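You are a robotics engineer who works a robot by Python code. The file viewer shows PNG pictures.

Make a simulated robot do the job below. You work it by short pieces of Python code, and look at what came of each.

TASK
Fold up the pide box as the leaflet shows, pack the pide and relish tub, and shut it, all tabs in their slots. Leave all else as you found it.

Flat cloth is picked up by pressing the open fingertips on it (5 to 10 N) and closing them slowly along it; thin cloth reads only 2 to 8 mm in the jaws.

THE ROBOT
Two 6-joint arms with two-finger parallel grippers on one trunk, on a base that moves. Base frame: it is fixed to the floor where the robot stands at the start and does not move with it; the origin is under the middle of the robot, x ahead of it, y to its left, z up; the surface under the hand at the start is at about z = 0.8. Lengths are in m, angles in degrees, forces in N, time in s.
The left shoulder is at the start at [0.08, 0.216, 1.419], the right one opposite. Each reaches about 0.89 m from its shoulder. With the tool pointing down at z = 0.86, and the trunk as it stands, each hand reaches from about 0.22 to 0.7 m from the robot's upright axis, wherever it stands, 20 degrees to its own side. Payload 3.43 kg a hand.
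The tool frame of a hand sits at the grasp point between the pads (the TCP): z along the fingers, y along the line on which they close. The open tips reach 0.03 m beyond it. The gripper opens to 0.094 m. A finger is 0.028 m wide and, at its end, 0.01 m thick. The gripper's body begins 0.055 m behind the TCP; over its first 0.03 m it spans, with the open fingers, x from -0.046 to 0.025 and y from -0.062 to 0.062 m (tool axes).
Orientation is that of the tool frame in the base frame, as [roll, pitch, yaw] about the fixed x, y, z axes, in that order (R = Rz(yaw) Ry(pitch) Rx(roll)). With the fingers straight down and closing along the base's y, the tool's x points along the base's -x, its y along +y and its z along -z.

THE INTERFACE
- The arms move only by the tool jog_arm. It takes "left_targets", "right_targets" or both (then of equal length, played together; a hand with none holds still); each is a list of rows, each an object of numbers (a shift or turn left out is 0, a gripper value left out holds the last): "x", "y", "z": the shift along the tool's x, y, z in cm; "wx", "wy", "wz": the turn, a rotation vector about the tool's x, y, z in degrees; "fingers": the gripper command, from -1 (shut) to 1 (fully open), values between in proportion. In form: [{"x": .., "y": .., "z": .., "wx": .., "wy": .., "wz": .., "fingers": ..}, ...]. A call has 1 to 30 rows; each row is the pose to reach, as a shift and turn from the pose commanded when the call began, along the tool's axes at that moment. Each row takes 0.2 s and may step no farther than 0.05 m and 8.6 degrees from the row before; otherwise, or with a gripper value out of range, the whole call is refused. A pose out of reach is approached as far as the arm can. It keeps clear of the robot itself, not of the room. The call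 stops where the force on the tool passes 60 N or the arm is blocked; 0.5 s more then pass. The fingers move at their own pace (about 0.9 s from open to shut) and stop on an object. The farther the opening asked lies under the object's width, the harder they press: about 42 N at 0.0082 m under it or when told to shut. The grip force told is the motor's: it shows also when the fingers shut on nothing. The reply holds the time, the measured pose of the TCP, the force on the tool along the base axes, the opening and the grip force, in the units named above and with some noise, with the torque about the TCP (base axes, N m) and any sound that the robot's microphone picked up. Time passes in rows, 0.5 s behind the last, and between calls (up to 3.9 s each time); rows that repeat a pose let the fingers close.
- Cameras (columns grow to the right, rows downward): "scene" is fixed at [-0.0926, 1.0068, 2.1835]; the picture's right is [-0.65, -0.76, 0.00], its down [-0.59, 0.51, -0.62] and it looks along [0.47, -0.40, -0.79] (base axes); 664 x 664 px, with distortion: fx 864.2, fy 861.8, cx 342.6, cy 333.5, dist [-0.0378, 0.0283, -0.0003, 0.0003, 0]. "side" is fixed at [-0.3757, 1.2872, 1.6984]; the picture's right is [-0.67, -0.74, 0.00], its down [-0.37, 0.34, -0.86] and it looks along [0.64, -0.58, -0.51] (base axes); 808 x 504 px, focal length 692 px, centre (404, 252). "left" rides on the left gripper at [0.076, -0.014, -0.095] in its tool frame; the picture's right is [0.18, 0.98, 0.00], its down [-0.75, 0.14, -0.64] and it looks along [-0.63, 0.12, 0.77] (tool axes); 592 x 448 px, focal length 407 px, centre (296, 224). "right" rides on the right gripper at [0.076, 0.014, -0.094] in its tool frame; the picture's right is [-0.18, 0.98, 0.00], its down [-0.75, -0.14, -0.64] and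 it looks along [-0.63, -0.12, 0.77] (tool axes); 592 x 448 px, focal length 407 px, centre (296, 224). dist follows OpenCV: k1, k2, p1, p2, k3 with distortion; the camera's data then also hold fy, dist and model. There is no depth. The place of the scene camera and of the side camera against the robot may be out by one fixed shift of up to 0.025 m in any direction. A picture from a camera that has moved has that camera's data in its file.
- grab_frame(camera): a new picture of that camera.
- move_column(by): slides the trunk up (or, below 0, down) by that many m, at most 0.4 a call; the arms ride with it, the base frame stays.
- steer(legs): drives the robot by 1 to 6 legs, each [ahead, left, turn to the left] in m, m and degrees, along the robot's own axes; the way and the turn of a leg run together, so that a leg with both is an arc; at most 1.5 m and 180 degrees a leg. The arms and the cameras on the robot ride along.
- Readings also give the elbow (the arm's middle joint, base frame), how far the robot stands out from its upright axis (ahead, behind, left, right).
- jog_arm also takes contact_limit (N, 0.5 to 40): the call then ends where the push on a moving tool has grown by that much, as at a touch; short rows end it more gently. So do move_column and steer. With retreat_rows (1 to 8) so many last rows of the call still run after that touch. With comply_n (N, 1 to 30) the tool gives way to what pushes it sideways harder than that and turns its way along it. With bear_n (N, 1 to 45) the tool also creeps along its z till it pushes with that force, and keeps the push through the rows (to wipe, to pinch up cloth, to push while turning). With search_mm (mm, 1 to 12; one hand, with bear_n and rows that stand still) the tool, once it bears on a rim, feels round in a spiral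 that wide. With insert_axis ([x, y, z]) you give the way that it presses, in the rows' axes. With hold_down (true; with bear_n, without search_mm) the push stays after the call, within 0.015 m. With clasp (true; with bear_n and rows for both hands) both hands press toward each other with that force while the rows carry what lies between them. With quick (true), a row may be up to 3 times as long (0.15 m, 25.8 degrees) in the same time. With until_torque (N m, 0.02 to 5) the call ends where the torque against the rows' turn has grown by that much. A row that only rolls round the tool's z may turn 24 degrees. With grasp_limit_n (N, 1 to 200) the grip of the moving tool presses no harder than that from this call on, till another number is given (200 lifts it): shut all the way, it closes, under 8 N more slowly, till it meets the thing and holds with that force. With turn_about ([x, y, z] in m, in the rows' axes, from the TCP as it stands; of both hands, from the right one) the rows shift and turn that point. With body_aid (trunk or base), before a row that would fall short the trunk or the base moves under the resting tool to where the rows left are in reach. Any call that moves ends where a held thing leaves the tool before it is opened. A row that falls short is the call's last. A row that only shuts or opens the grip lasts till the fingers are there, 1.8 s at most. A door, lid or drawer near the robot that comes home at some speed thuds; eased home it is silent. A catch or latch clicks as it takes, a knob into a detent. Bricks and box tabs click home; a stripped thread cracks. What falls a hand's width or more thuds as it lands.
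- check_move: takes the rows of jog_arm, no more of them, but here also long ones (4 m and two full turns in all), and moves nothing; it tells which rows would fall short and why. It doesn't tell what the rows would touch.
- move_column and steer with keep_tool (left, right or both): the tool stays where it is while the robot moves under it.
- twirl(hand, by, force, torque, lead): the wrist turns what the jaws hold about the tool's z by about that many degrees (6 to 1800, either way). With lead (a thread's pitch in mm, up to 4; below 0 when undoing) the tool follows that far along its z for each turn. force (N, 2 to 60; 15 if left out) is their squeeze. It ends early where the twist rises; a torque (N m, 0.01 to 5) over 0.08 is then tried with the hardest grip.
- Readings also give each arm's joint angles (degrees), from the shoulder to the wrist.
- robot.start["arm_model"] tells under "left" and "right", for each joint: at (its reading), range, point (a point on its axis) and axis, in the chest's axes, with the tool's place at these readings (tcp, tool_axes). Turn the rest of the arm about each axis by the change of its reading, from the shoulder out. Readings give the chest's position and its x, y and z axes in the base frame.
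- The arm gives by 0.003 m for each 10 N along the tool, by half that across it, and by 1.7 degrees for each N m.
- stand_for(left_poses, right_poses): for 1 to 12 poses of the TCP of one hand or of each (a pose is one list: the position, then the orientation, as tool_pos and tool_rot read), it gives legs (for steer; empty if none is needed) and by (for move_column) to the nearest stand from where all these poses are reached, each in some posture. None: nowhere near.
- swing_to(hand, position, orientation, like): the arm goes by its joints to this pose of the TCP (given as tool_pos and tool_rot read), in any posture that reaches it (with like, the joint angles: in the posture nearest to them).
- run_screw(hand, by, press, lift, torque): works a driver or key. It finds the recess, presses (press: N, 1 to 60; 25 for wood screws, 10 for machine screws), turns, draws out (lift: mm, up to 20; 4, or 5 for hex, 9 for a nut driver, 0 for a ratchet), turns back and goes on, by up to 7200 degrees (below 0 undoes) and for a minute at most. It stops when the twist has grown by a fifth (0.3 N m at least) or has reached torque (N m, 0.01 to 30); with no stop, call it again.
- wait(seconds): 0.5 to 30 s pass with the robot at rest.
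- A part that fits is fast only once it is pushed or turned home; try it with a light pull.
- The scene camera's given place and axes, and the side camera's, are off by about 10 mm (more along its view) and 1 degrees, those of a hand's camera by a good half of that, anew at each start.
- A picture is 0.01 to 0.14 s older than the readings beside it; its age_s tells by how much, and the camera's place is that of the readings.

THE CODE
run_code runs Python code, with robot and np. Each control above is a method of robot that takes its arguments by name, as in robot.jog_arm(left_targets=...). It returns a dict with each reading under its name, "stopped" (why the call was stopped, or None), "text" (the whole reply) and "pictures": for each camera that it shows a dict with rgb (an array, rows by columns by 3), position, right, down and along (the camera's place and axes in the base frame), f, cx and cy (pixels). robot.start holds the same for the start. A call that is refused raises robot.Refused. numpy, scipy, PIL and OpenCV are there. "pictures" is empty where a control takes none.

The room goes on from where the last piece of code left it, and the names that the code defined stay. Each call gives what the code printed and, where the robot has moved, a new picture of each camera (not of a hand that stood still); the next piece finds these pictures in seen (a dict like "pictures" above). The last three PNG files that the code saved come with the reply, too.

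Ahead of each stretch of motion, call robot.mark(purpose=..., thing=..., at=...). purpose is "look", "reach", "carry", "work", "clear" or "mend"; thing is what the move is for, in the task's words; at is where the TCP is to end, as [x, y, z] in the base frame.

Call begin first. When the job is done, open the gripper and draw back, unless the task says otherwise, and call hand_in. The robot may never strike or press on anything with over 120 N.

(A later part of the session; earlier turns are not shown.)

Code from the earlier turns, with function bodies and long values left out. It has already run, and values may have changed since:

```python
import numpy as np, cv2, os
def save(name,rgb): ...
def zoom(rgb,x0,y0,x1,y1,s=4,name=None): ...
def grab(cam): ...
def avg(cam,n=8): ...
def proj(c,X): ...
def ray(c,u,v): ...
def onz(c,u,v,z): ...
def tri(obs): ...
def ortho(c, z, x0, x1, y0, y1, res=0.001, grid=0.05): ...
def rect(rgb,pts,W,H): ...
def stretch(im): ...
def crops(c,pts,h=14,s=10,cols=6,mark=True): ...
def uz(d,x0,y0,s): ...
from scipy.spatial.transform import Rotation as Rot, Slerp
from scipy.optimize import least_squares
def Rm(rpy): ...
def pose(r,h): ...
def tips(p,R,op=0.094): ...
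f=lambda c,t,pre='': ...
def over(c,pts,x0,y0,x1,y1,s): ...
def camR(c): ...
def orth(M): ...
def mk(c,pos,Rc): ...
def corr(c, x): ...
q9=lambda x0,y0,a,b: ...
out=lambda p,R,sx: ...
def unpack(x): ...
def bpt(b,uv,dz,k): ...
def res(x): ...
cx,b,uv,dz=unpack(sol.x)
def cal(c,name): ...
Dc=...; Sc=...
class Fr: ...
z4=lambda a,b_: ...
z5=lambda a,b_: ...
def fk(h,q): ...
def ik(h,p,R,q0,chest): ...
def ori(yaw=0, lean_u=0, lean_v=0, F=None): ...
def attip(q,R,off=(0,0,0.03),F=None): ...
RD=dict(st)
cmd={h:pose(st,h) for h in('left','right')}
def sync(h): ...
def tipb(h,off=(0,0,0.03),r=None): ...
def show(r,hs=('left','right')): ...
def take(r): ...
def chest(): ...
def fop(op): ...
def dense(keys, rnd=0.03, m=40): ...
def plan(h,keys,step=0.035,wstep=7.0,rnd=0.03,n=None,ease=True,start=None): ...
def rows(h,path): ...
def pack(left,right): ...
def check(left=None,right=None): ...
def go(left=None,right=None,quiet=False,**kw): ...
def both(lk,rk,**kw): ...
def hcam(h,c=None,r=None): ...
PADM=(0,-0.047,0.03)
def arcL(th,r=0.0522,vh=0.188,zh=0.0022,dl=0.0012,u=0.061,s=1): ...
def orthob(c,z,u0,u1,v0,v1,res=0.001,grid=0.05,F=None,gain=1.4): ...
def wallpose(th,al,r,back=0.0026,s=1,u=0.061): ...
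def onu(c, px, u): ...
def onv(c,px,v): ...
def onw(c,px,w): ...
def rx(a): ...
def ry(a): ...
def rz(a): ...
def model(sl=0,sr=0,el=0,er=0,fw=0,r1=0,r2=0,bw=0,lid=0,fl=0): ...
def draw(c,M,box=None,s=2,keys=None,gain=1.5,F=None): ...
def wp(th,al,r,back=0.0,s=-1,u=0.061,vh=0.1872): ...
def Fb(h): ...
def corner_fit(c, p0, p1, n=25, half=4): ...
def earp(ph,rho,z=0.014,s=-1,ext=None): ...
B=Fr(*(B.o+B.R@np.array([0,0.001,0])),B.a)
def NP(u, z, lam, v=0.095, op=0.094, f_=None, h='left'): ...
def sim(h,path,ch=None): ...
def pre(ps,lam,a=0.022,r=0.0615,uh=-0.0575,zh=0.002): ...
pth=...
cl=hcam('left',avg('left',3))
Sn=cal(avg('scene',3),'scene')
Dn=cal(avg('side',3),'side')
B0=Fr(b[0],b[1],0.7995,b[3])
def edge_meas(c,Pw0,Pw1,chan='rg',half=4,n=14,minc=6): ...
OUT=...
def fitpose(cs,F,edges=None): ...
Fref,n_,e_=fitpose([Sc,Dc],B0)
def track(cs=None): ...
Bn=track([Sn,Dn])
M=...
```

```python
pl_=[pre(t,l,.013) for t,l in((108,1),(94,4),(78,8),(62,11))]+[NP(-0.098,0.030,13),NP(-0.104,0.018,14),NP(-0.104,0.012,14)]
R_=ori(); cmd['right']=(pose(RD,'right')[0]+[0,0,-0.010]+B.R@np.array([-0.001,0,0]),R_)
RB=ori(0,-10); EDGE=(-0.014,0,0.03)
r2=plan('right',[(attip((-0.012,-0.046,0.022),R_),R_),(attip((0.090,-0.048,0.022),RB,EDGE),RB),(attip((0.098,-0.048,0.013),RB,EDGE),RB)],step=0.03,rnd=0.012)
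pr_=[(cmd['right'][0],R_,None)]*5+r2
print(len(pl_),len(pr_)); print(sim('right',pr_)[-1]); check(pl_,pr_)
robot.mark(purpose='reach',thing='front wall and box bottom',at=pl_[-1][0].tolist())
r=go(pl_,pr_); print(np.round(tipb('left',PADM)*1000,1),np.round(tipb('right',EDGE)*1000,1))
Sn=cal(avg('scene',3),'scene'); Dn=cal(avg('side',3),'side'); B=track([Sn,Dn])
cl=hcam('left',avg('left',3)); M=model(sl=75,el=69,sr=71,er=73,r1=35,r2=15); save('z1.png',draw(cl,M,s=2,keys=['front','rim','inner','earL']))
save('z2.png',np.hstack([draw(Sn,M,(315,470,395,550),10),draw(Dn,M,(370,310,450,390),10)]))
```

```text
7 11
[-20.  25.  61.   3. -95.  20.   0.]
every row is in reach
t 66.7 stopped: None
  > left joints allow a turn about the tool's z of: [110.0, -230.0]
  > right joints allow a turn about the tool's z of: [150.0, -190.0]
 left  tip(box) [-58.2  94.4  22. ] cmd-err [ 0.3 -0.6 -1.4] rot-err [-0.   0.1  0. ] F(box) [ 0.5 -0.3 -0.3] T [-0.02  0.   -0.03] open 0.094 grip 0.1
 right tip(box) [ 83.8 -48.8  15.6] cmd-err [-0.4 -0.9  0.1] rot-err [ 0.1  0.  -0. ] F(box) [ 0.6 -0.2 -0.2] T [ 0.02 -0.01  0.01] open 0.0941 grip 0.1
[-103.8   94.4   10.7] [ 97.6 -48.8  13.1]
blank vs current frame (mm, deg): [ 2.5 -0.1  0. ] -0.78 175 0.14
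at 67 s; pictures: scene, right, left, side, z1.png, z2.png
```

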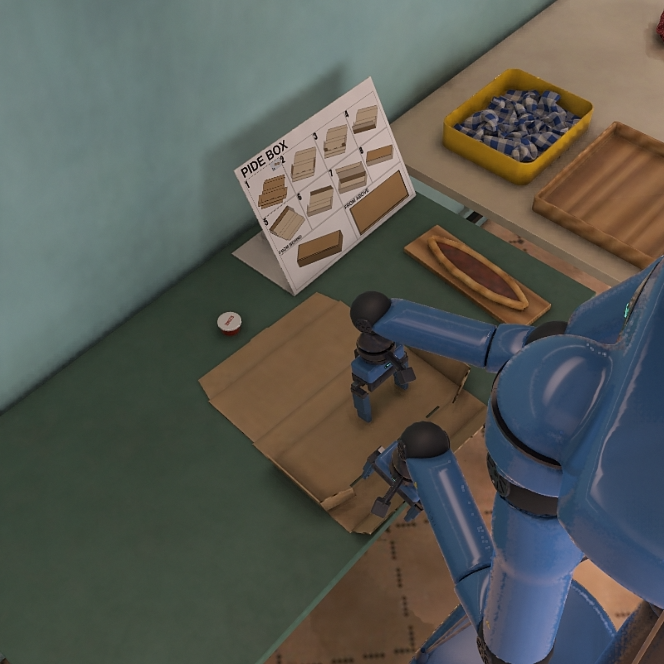

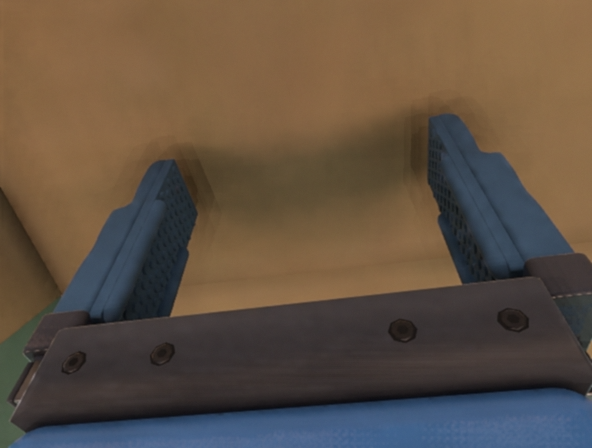

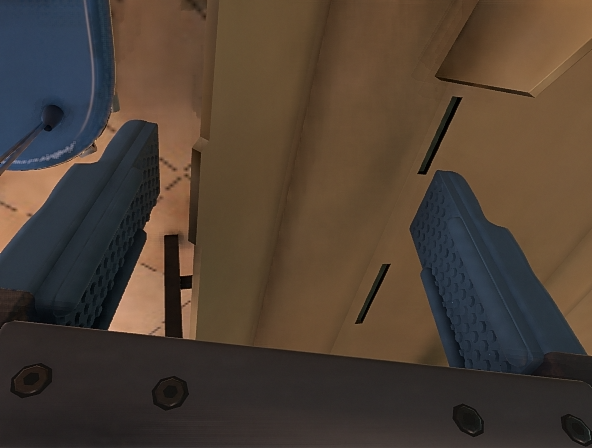

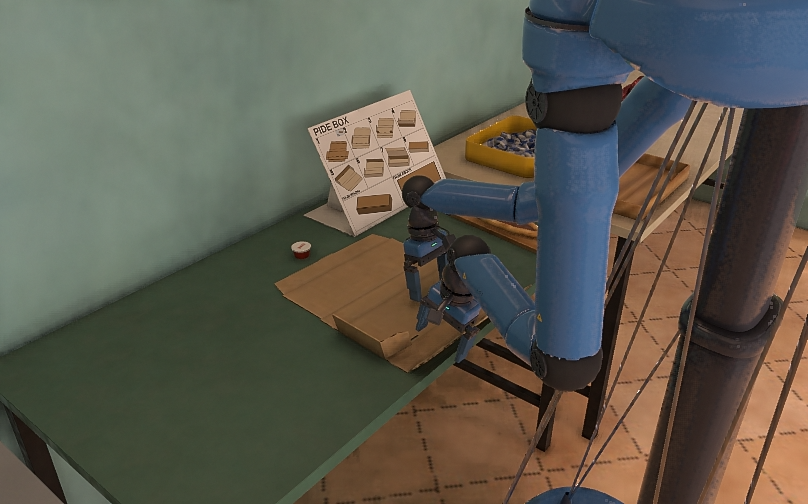

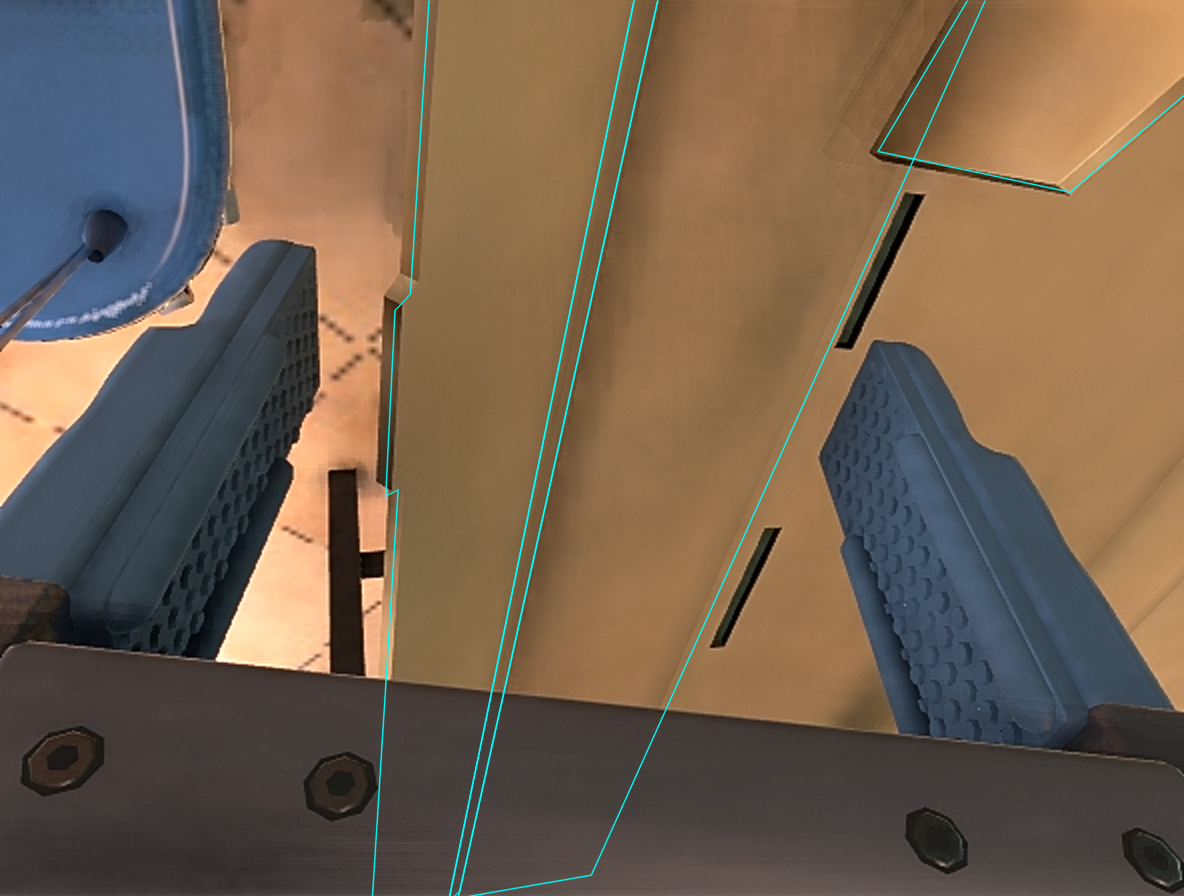

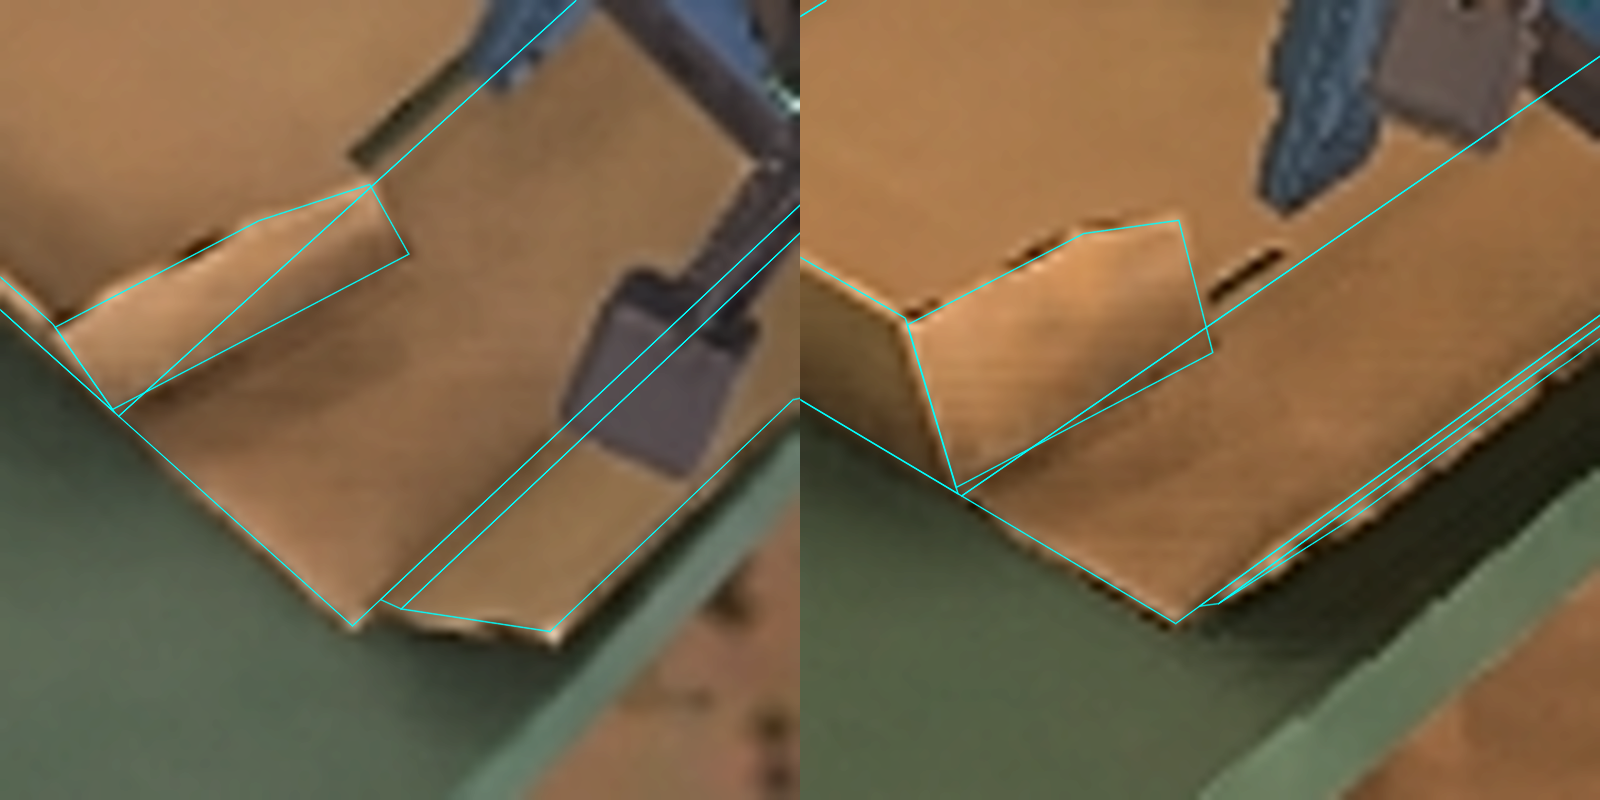

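```python
RB=ori(0,-10); sync('right')
robot.mark(purpose='work',thing='pide box bottom (hold it down)',at=attip((0.096,-0.048,0.003),RB,EDGE).tolist())
pth=plan('right',[(attip((0.097,-0.048,0.007),RB,EDGE),RB)],step=0.006,ease=False); pth+=[pth[-1]]*3
r=go(right=pth,bear_n=30,hold_down=True); print(np.round(tipb('right',EDGE)*1000,1))
cmd['left']=((cmd['left'][0]+pose(RD,'left')[0])/2,cmd['left'][1])
def fw(ph,al,rc,a=0.0032,v=0.092,op=0.094,f_=None):
    t=np.radians(ph+4.2); l=np.radians(al)
    return NP(-rc*np.cos(t)+a*np.sin(l),0.002+rc*np.sin(t)-a*np.cos(l),al,v,op,f_)
pth=[NP(-0.094,0.008,15,0.093),NP(-0.080,0.0045,15,0.092),fw(0,15,0.069),fw(0,15,0.062),fw(0,15,0.0572)]
robot.mark(purpose='work',thing='front wall (fold up)',at=pth[-1][0].tolist())
r=go(left=pth); print(np.round(tipb('left',PADM)*1000,1))
cl=hcam('left',avg('left',3)); M=model(sl=75,el=69,sr=71,er=73,r1=55,r2=20); save('z1.png',draw(cl,M,s=2,keys=['front','rim','inner','earL']))
```

```text
t 67.9 stopped: None
  > left_mean force: [0.44, -0.05, -0.12]
  > right_mean force: [-4.21, -4.32, 28.22]
  > right_still pressing with: 30
  > right joints allow a turn about the tool's z of: [150.0, -190.0]
 left  tip(box) [-65.2  92.2  22.1] cmd-err [-3.1 -2.1 -1.3] rot-err [-0.1 -0.2 -0.2] F(box) [ 0.5 -0.4 -0.4] T [ 0.01 -0.01  0.02] open 0.094 grip 0.0
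 right tip(box) [ 81.5 -49.6   6.2] cmd-err [-2.1 -1.6 -3.2] rot-err [ 0.  -0.7  0.4] F(box) [-4.8 -5.1 33.4] T [-0.13 -0.12  0.1 ] open 0.0941 grip 0.1
[ 95.3 -49.5   3.9]
t 69.2 stopped: None
  > right_still pressing with: 30
  > left joints allow a turn about the tool's z of: [100.0, -240.0]
 left  tip(box) [-15.1  92.5  15. ] cmd-err [-4.2  0.6 -0.2] rot-err [ 0.   0.2 -0.2] F(box) [-3.8  0.6  1.2] T [ 0.02  0.09 -0.02] open 0.094 grip 0.1
 right tip(box) [ 81.5 -49.5   6.2] cmd-err [0.  0.1 0. ] rot-err [ 0.  -0.1  0. ] F(box) [-3.6 -3.8 31.7] T [-0.09 -0.16  0.06] open 0.0941 grip 0.2
[-60.6  92.7   3. ]
at 69 s; pictures: scene, right, left, side, z1.png
```

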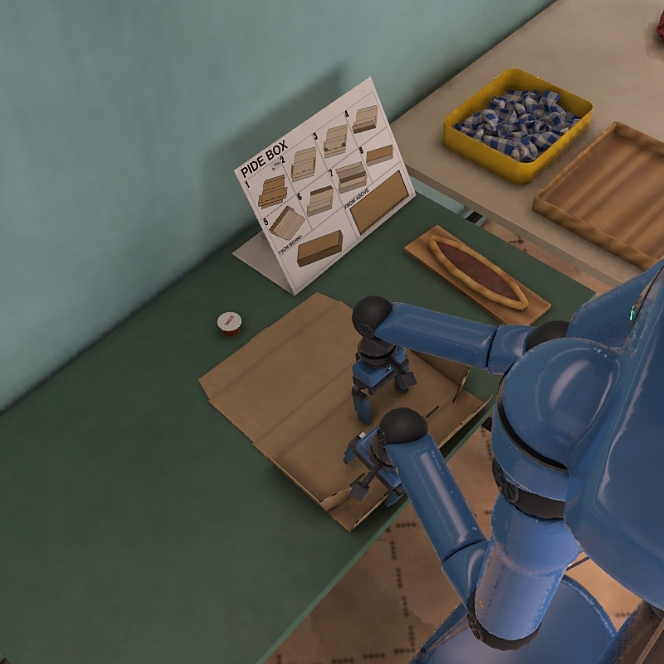

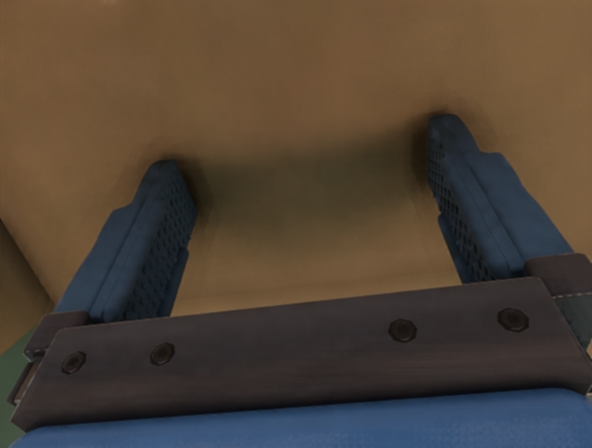

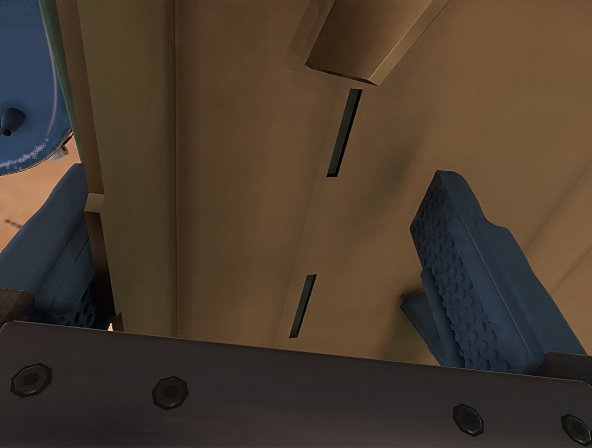

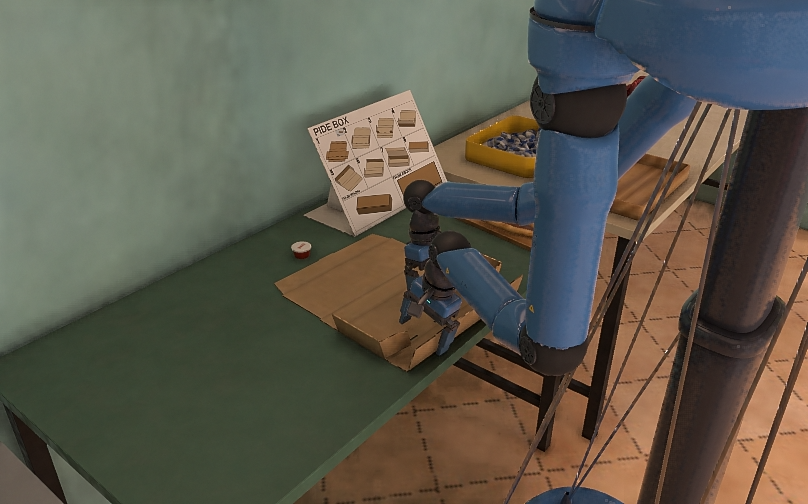

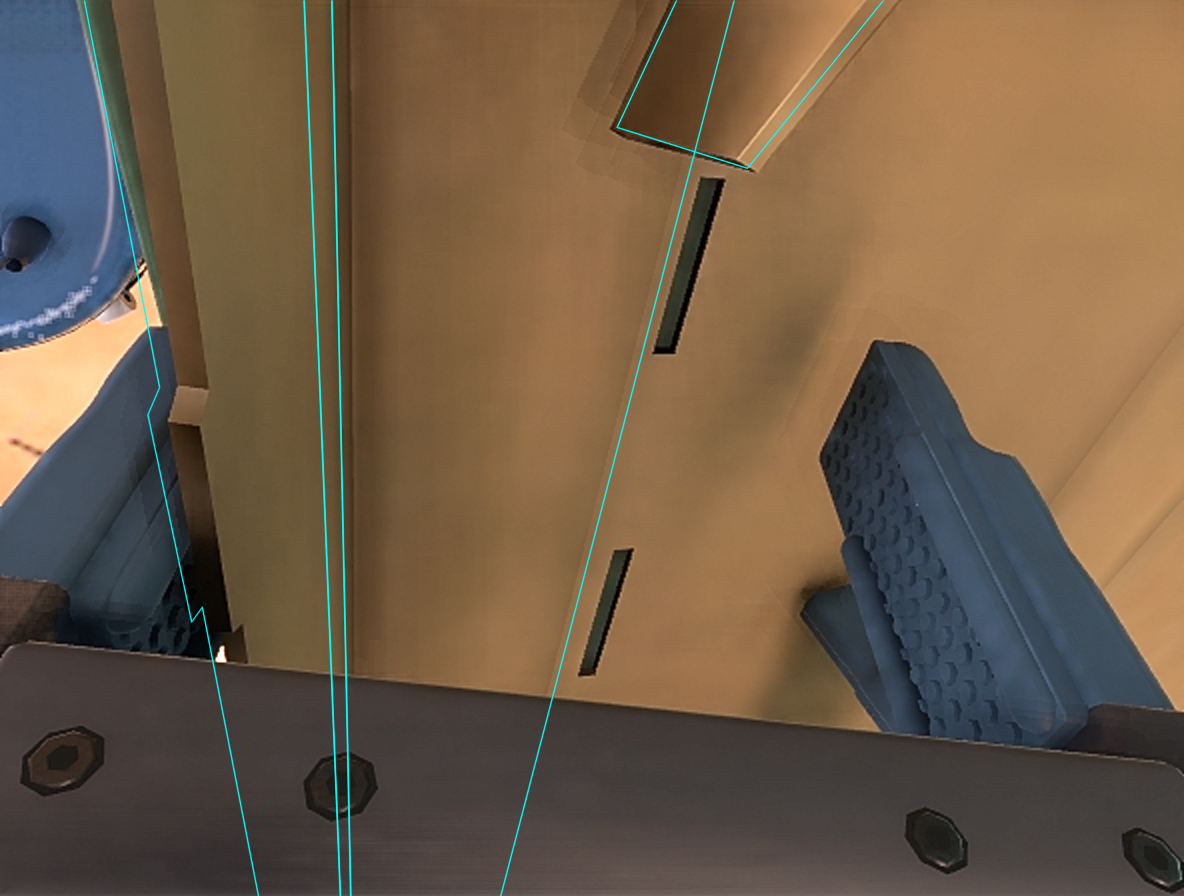

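```python
cmd['left']=(cmd['left'][0]+B.R@np.array([-0.002,0,0]),cmd['left'][1])
pth=[fw(0,15,0.0560),fw(2,16,0.0560),fw(6,20,0.0562),fw(12,25,0.0565),fw(19,30,0.0568),fw(26,34,0.057)]
robot.mark(purpose='work',thing='front wall (fold up)',at=pth[-1][0].tolist())
r=go(left=pth); print(np.round(tipb('left',PADM)*1000,1))
Sn=cal(avg('scene',3),'scene'); Dn=cal(avg('side',3),'side'); Bn=track([Sn,Dn])
cl=hcam('left',avg('left',3)); M=model(sl=75,el=69,sr=71,er=73,fw=24,r1=40,r2=10); save('z1.png',draw(cl,M,s=2,keys=['front','rim','inner','earL'],F=Bn))
save('z2.png',np.hstack([draw(Sn,M,(315,470,395,550),10,F=Bn),draw(Dn,M,(370,310,450,390),10,F=Bn)]))
```

```text
t 70.7 stopped: None
  > right_still pressing with: 30
  > left joints allow a turn about the tool's z of: [110.0, -230.0]
 left  tip(box) [-9.4 95.1 51.3] cmd-err [-0.7  3.1 -2.9] rot-err [ 0.4  0.4 -0.4] F(box) [-5.2  3.3 -4.6] T [ 0.1   0.08 -0.11] open 0.094 grip 0.8
 right tip(box) [ 83.3 -48.9   5.3] cmd-err [ 1.7  0.7 -0.9] rot-err [-0.1 -0.3 -0.7] F(box) [-3.3 -4.4 32.5] T [-0.09 -0.24 -0.31] open 0.0941 grip 0.0
[-48.5  95.6  25.3]
blank vs current frame (mm, deg): [3.1 2.  0. ] -0.76 177 0.16
at 71 s; pictures: scene, left, side, z1.png, z2.png
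```

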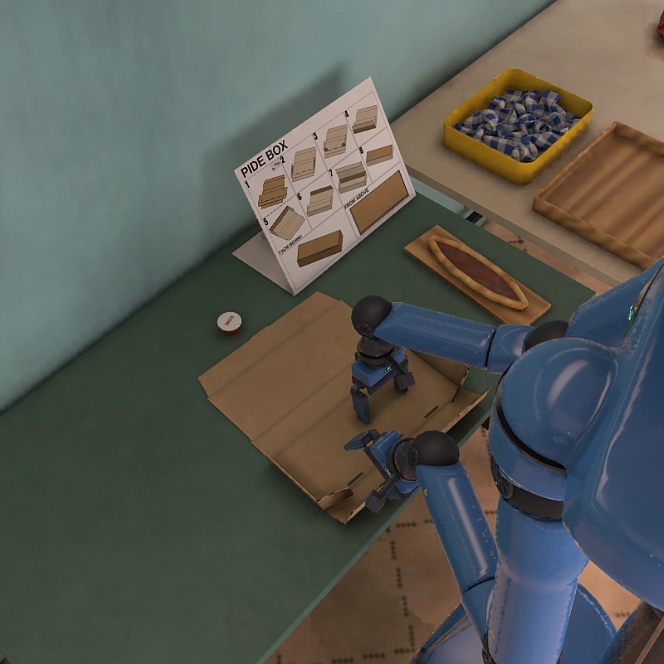

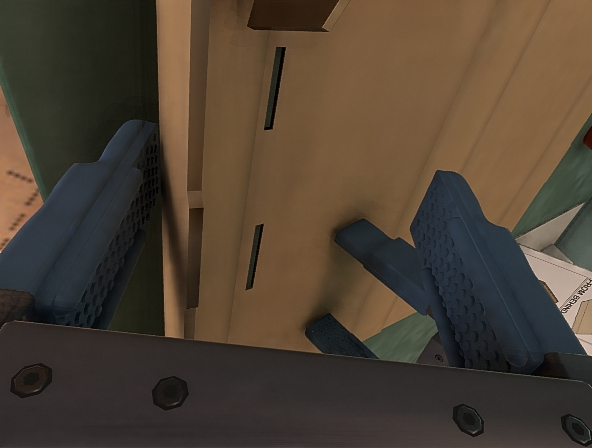

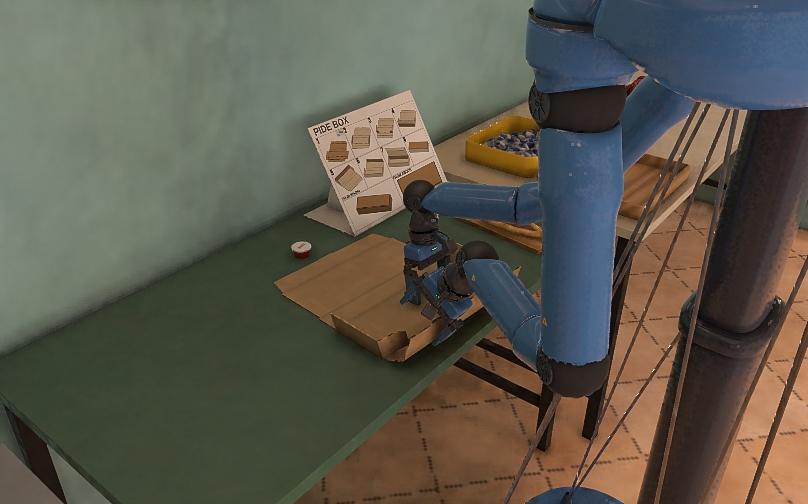

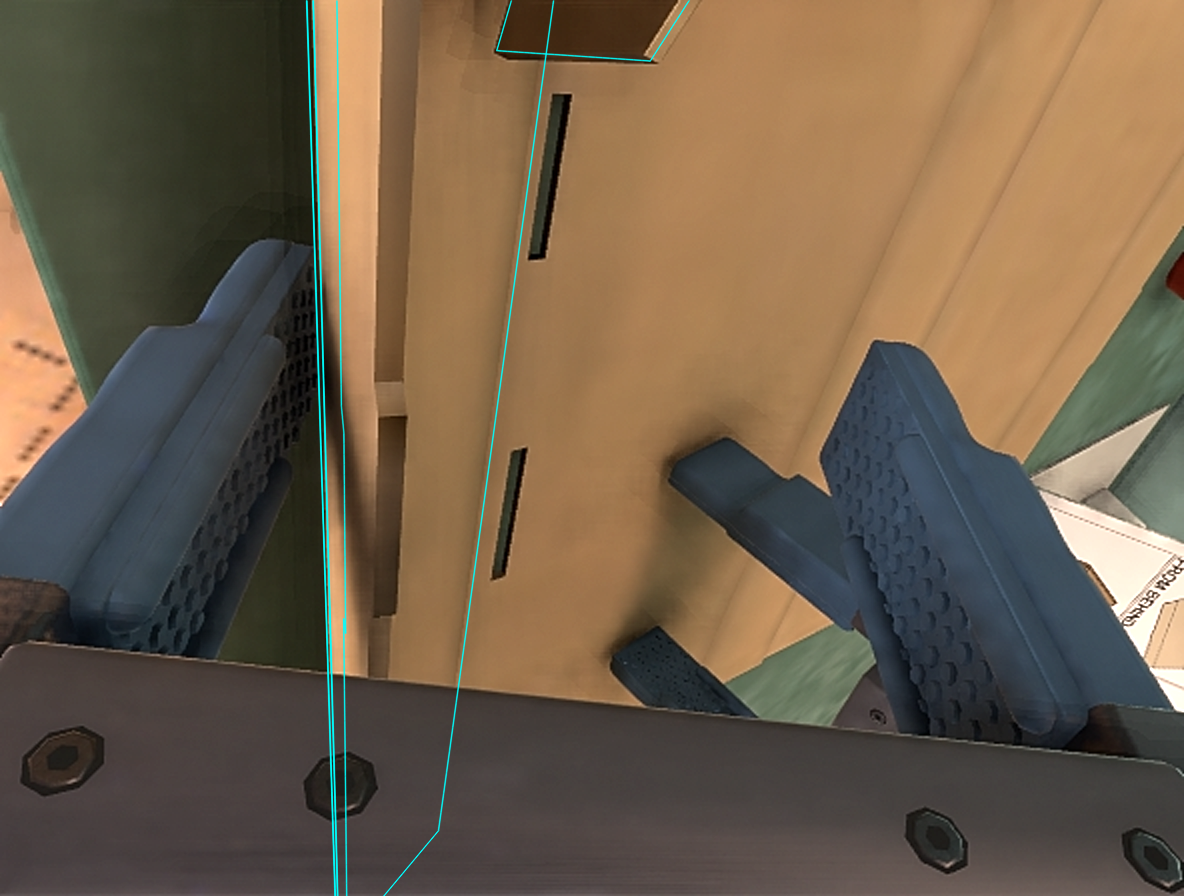

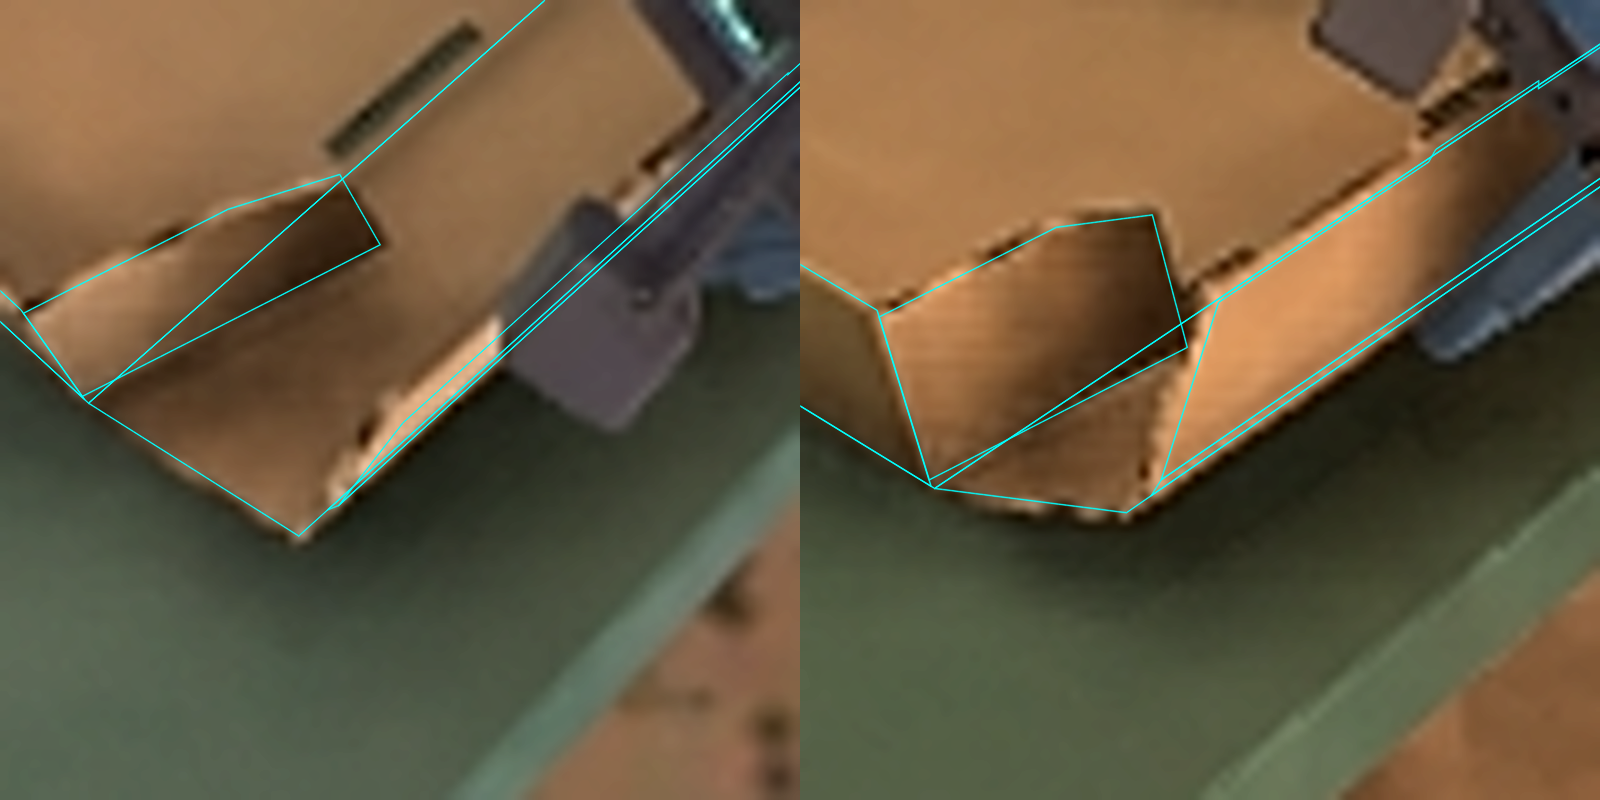

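```python
B=Bn
def fw2(ph,al,a,v=0.092,op=0.094,f_=None,rr=0.0575):
    t=np.radians(ph); l=np.radians(al); d=np.array([-np.cos(t),np.sin(t)]); n=np.array([-np.sin(t),-np.cos(t)])
    C=np.array([-0.0005,0.002])+rr*d+0.0013*n
    T=C+a*np.array([np.sin(l),-np.cos(l)]) if ph<=90-al else C-a*d
    return NP(T[0],T[1],al,v,op,f_)
print(np.round(B.b(cmd['left'][0]+cmd['left'][1]@np.array(PADM)),4),np.round(B.b(fw2(27,34,0.002)[0]+fw2(27,34,0.002)[1]@np.array(PADM)),4))
pth=[fw2(*s_) for s_ in((32,36,.003),(39,39,.006),(47,42,.009),(56,45,.010),(66,48,.010),(76,51,.010),(85,54,.010),(91,55,.010),(93,55,.010))]
print(sim('left',pth)[-1]); check(left=pth)
robot.mark(purpose='work',thing='front wall (fold up)',at=pth[-1][0].tolist())
r=go(left=pth); print(np.round(tipb('left',PADM)*1000,1))
Sn=cal(avg('scene',3),'scene'); Dn=cal(avg('side',3),'side'); Bn=track([Sn,Dn])
cl=hcam('left',avg('left',3)); M=model(sl=75,el=88,sr=71,er=88,fw=88,r1=40,r2=12); save('z1.png',draw(cl,M,s=2,keys=['front','rim','inner','earL'],F=Bn))
save('z2.png',np.hstack([draw(Sn,M,(295,440,395,540),8,F=Bn),draw(Dn,M,(350,285,450,385),8,F=Bn)]))
```

```text
[-0.0518  0.0894  0.028 ] [-0.0512  0.092   0.0253]
[-32. -21. 110. -36. -44. -44.   0.]
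every row is in reach
t 72.9 stopped: None
  > right_still pressing with: 30
  > left joints allow a turn about the tool's z of: [130.0, -210.0]
 left  tip(box) [25.6 92.7 89.4] cmd-err [-1.8  0.7  1.8] rot-err [ 0.2  0.9 -0.1] F(box) [-7.2  1.8  3.3] T [ 0.    0.39 -0.07] open 0.094 grip 0.1
 right tip(box) [ 84.  -48.1   5.7] cmd-err [ 4.5  2.4 -0.4] rot-err [-0.1 -0.9 -1.3] F(box) [ 3.5 -1.  30.8] T [-0.16 -0.4  -0.59] open 0.0941 grip 0.0
[-2.  92.9 51.3]
blank vs current frame (mm, deg): [3.7 2.3 0. ] -1.04 170 0.17
at 73 s; pictures: scene, left, side, z1.png, z2.png
```

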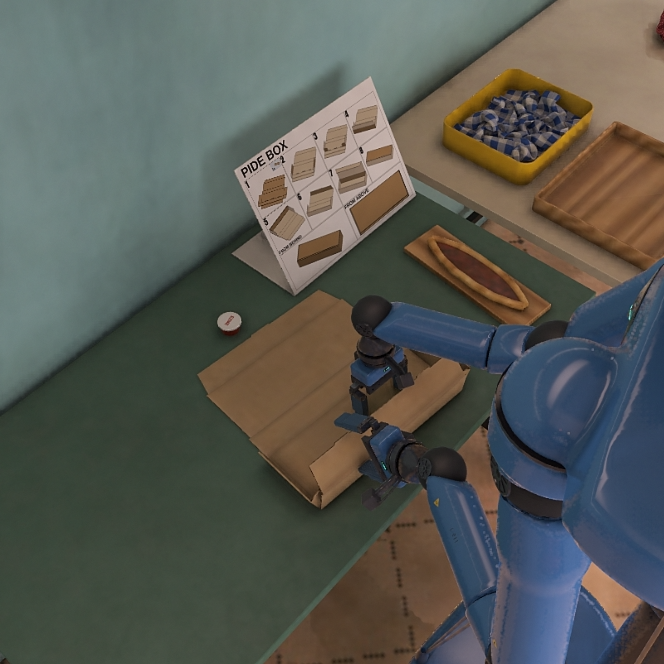

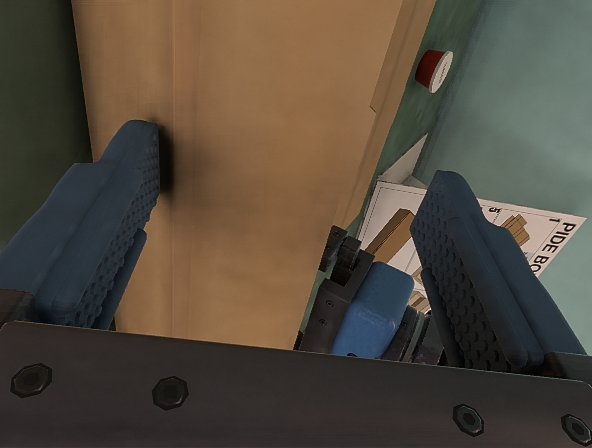

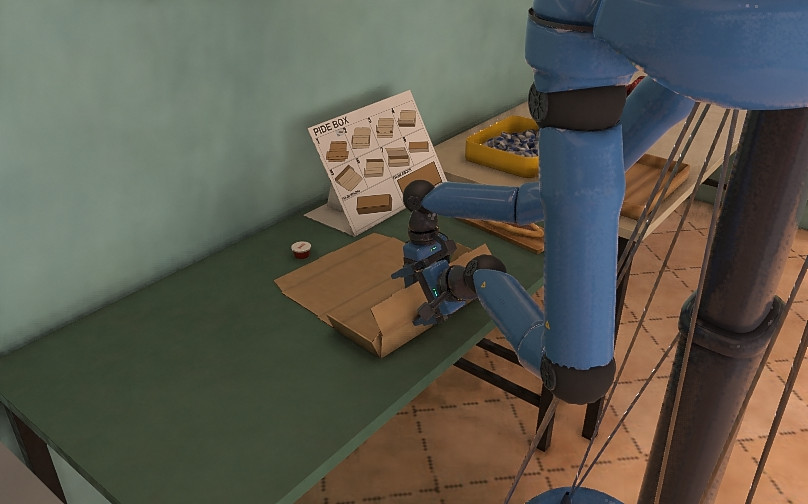

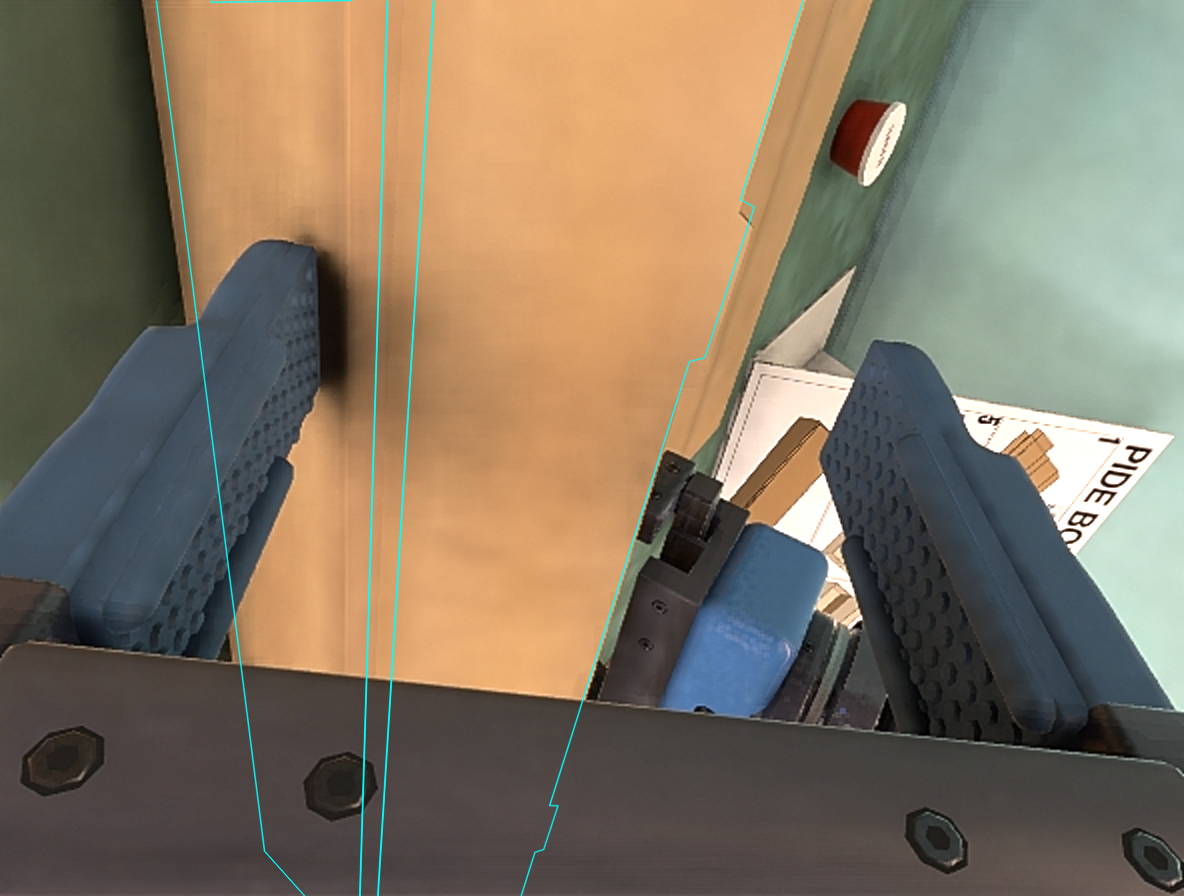

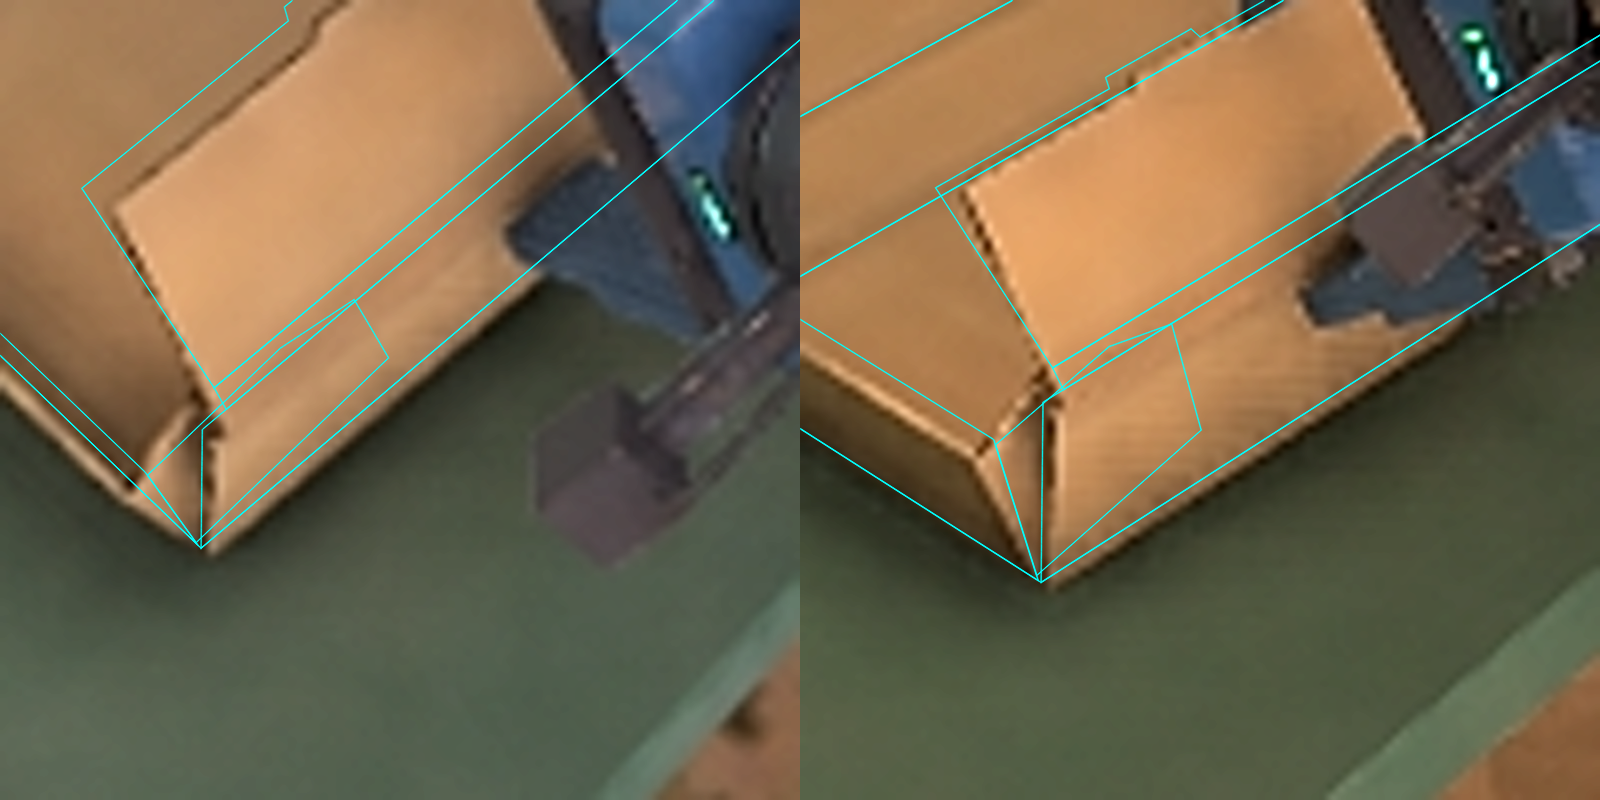

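```python
B=Bn
def NG(uN,zN,al,g,v=0.092): return NP(uN,zN,al,v,g,fop(g))
seq=[(-0.004,0.0495,55,0.081),(-0.002,0.0495,55,0.068),(-0.0005,0.0495,54,0.055),(0.0,0.0495,50,0.055),(0.0005,0.0495,44,0.055),(0.0005,0.0495,37,0.055),(0.0005,0.0495,30,0.0515),(0.0005,0.0495,23,0.0515),(0.0005,0.0495,16,0.0515),(0.0005,0.0495,9,0.048),(0.0005,0.0495,3,0.048),(0.0005,0.049,0,0.048)]
pth=[NG(*s_) for s_ in seq]; check(left=pth)
robot.mark(purpose='work',thing='inner front wall (roll it in over the ears)',at=pth[-1][0].tolist())
r=go(left=pth); g_=RD['left_opening']; print(np.round(tipb('left',(0,-g_/2,.03))*1000,1),np.round(tipb('left',(0,g_/2,.03))*1000,1))
Sn=cal(avg('scene',3),'scene'); Dn=cal(avg('side',3),'side'); Bn=track([Sn,Dn])
cl=hcam('left',avg('left',3)); M=model(sl=82,el=90,sr=82,er=90,fw=90,r1=65,r2=42); save('z1.png',draw(cl,M,s=2,keys=['front','rim','inner','earL'],F=Bn))
save('z2.png',np.hstack([draw(Sn,M,(285,440,385,540),8,F=Bn),draw(Dn,M,(340,285,440,385),8,F=Bn)]))
save('z3.png',np.hstack([draw(Sn,M,(400,310,500,410),8,F=Bn),draw(Dn,M,(450,225,550,325),8,F=Bn)]))
```

```text
every row is in reach
t 75.7 stopped: None
  > right_still pressing with: 30
  > left joints allow a turn about the tool's z of: [90.0, -240.0]
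 left  tip(box) [28.1 92.8 67.5] cmd-err [ 2.3  0.8 18.5] rot-err [ 0.  -2.5  0.1] F(box) [-11.2   4.   40.3] T [ 0.2  -0.86  0.01] open 0.0469 grip 0.0
 right tip(box) [ 80.1 -48.8   4.6] cmd-err [ 3.   2.5 -1.5] rot-err [ 0.1 -1.8 -1. ] F(box) [11.1 -1.8 26.9] T [-0.2  -0.57 -0.43] open 0.0941 grip 0.0
[ 4.7 92.7 66.5] [51.6 92.8 68.6]
blank vs current frame (mm, deg): [0.3 0.2 0. ] -0.09 169 0.15
at 76 s; pictures: scene, left, side, z1.png, z2.png, z3.png
```

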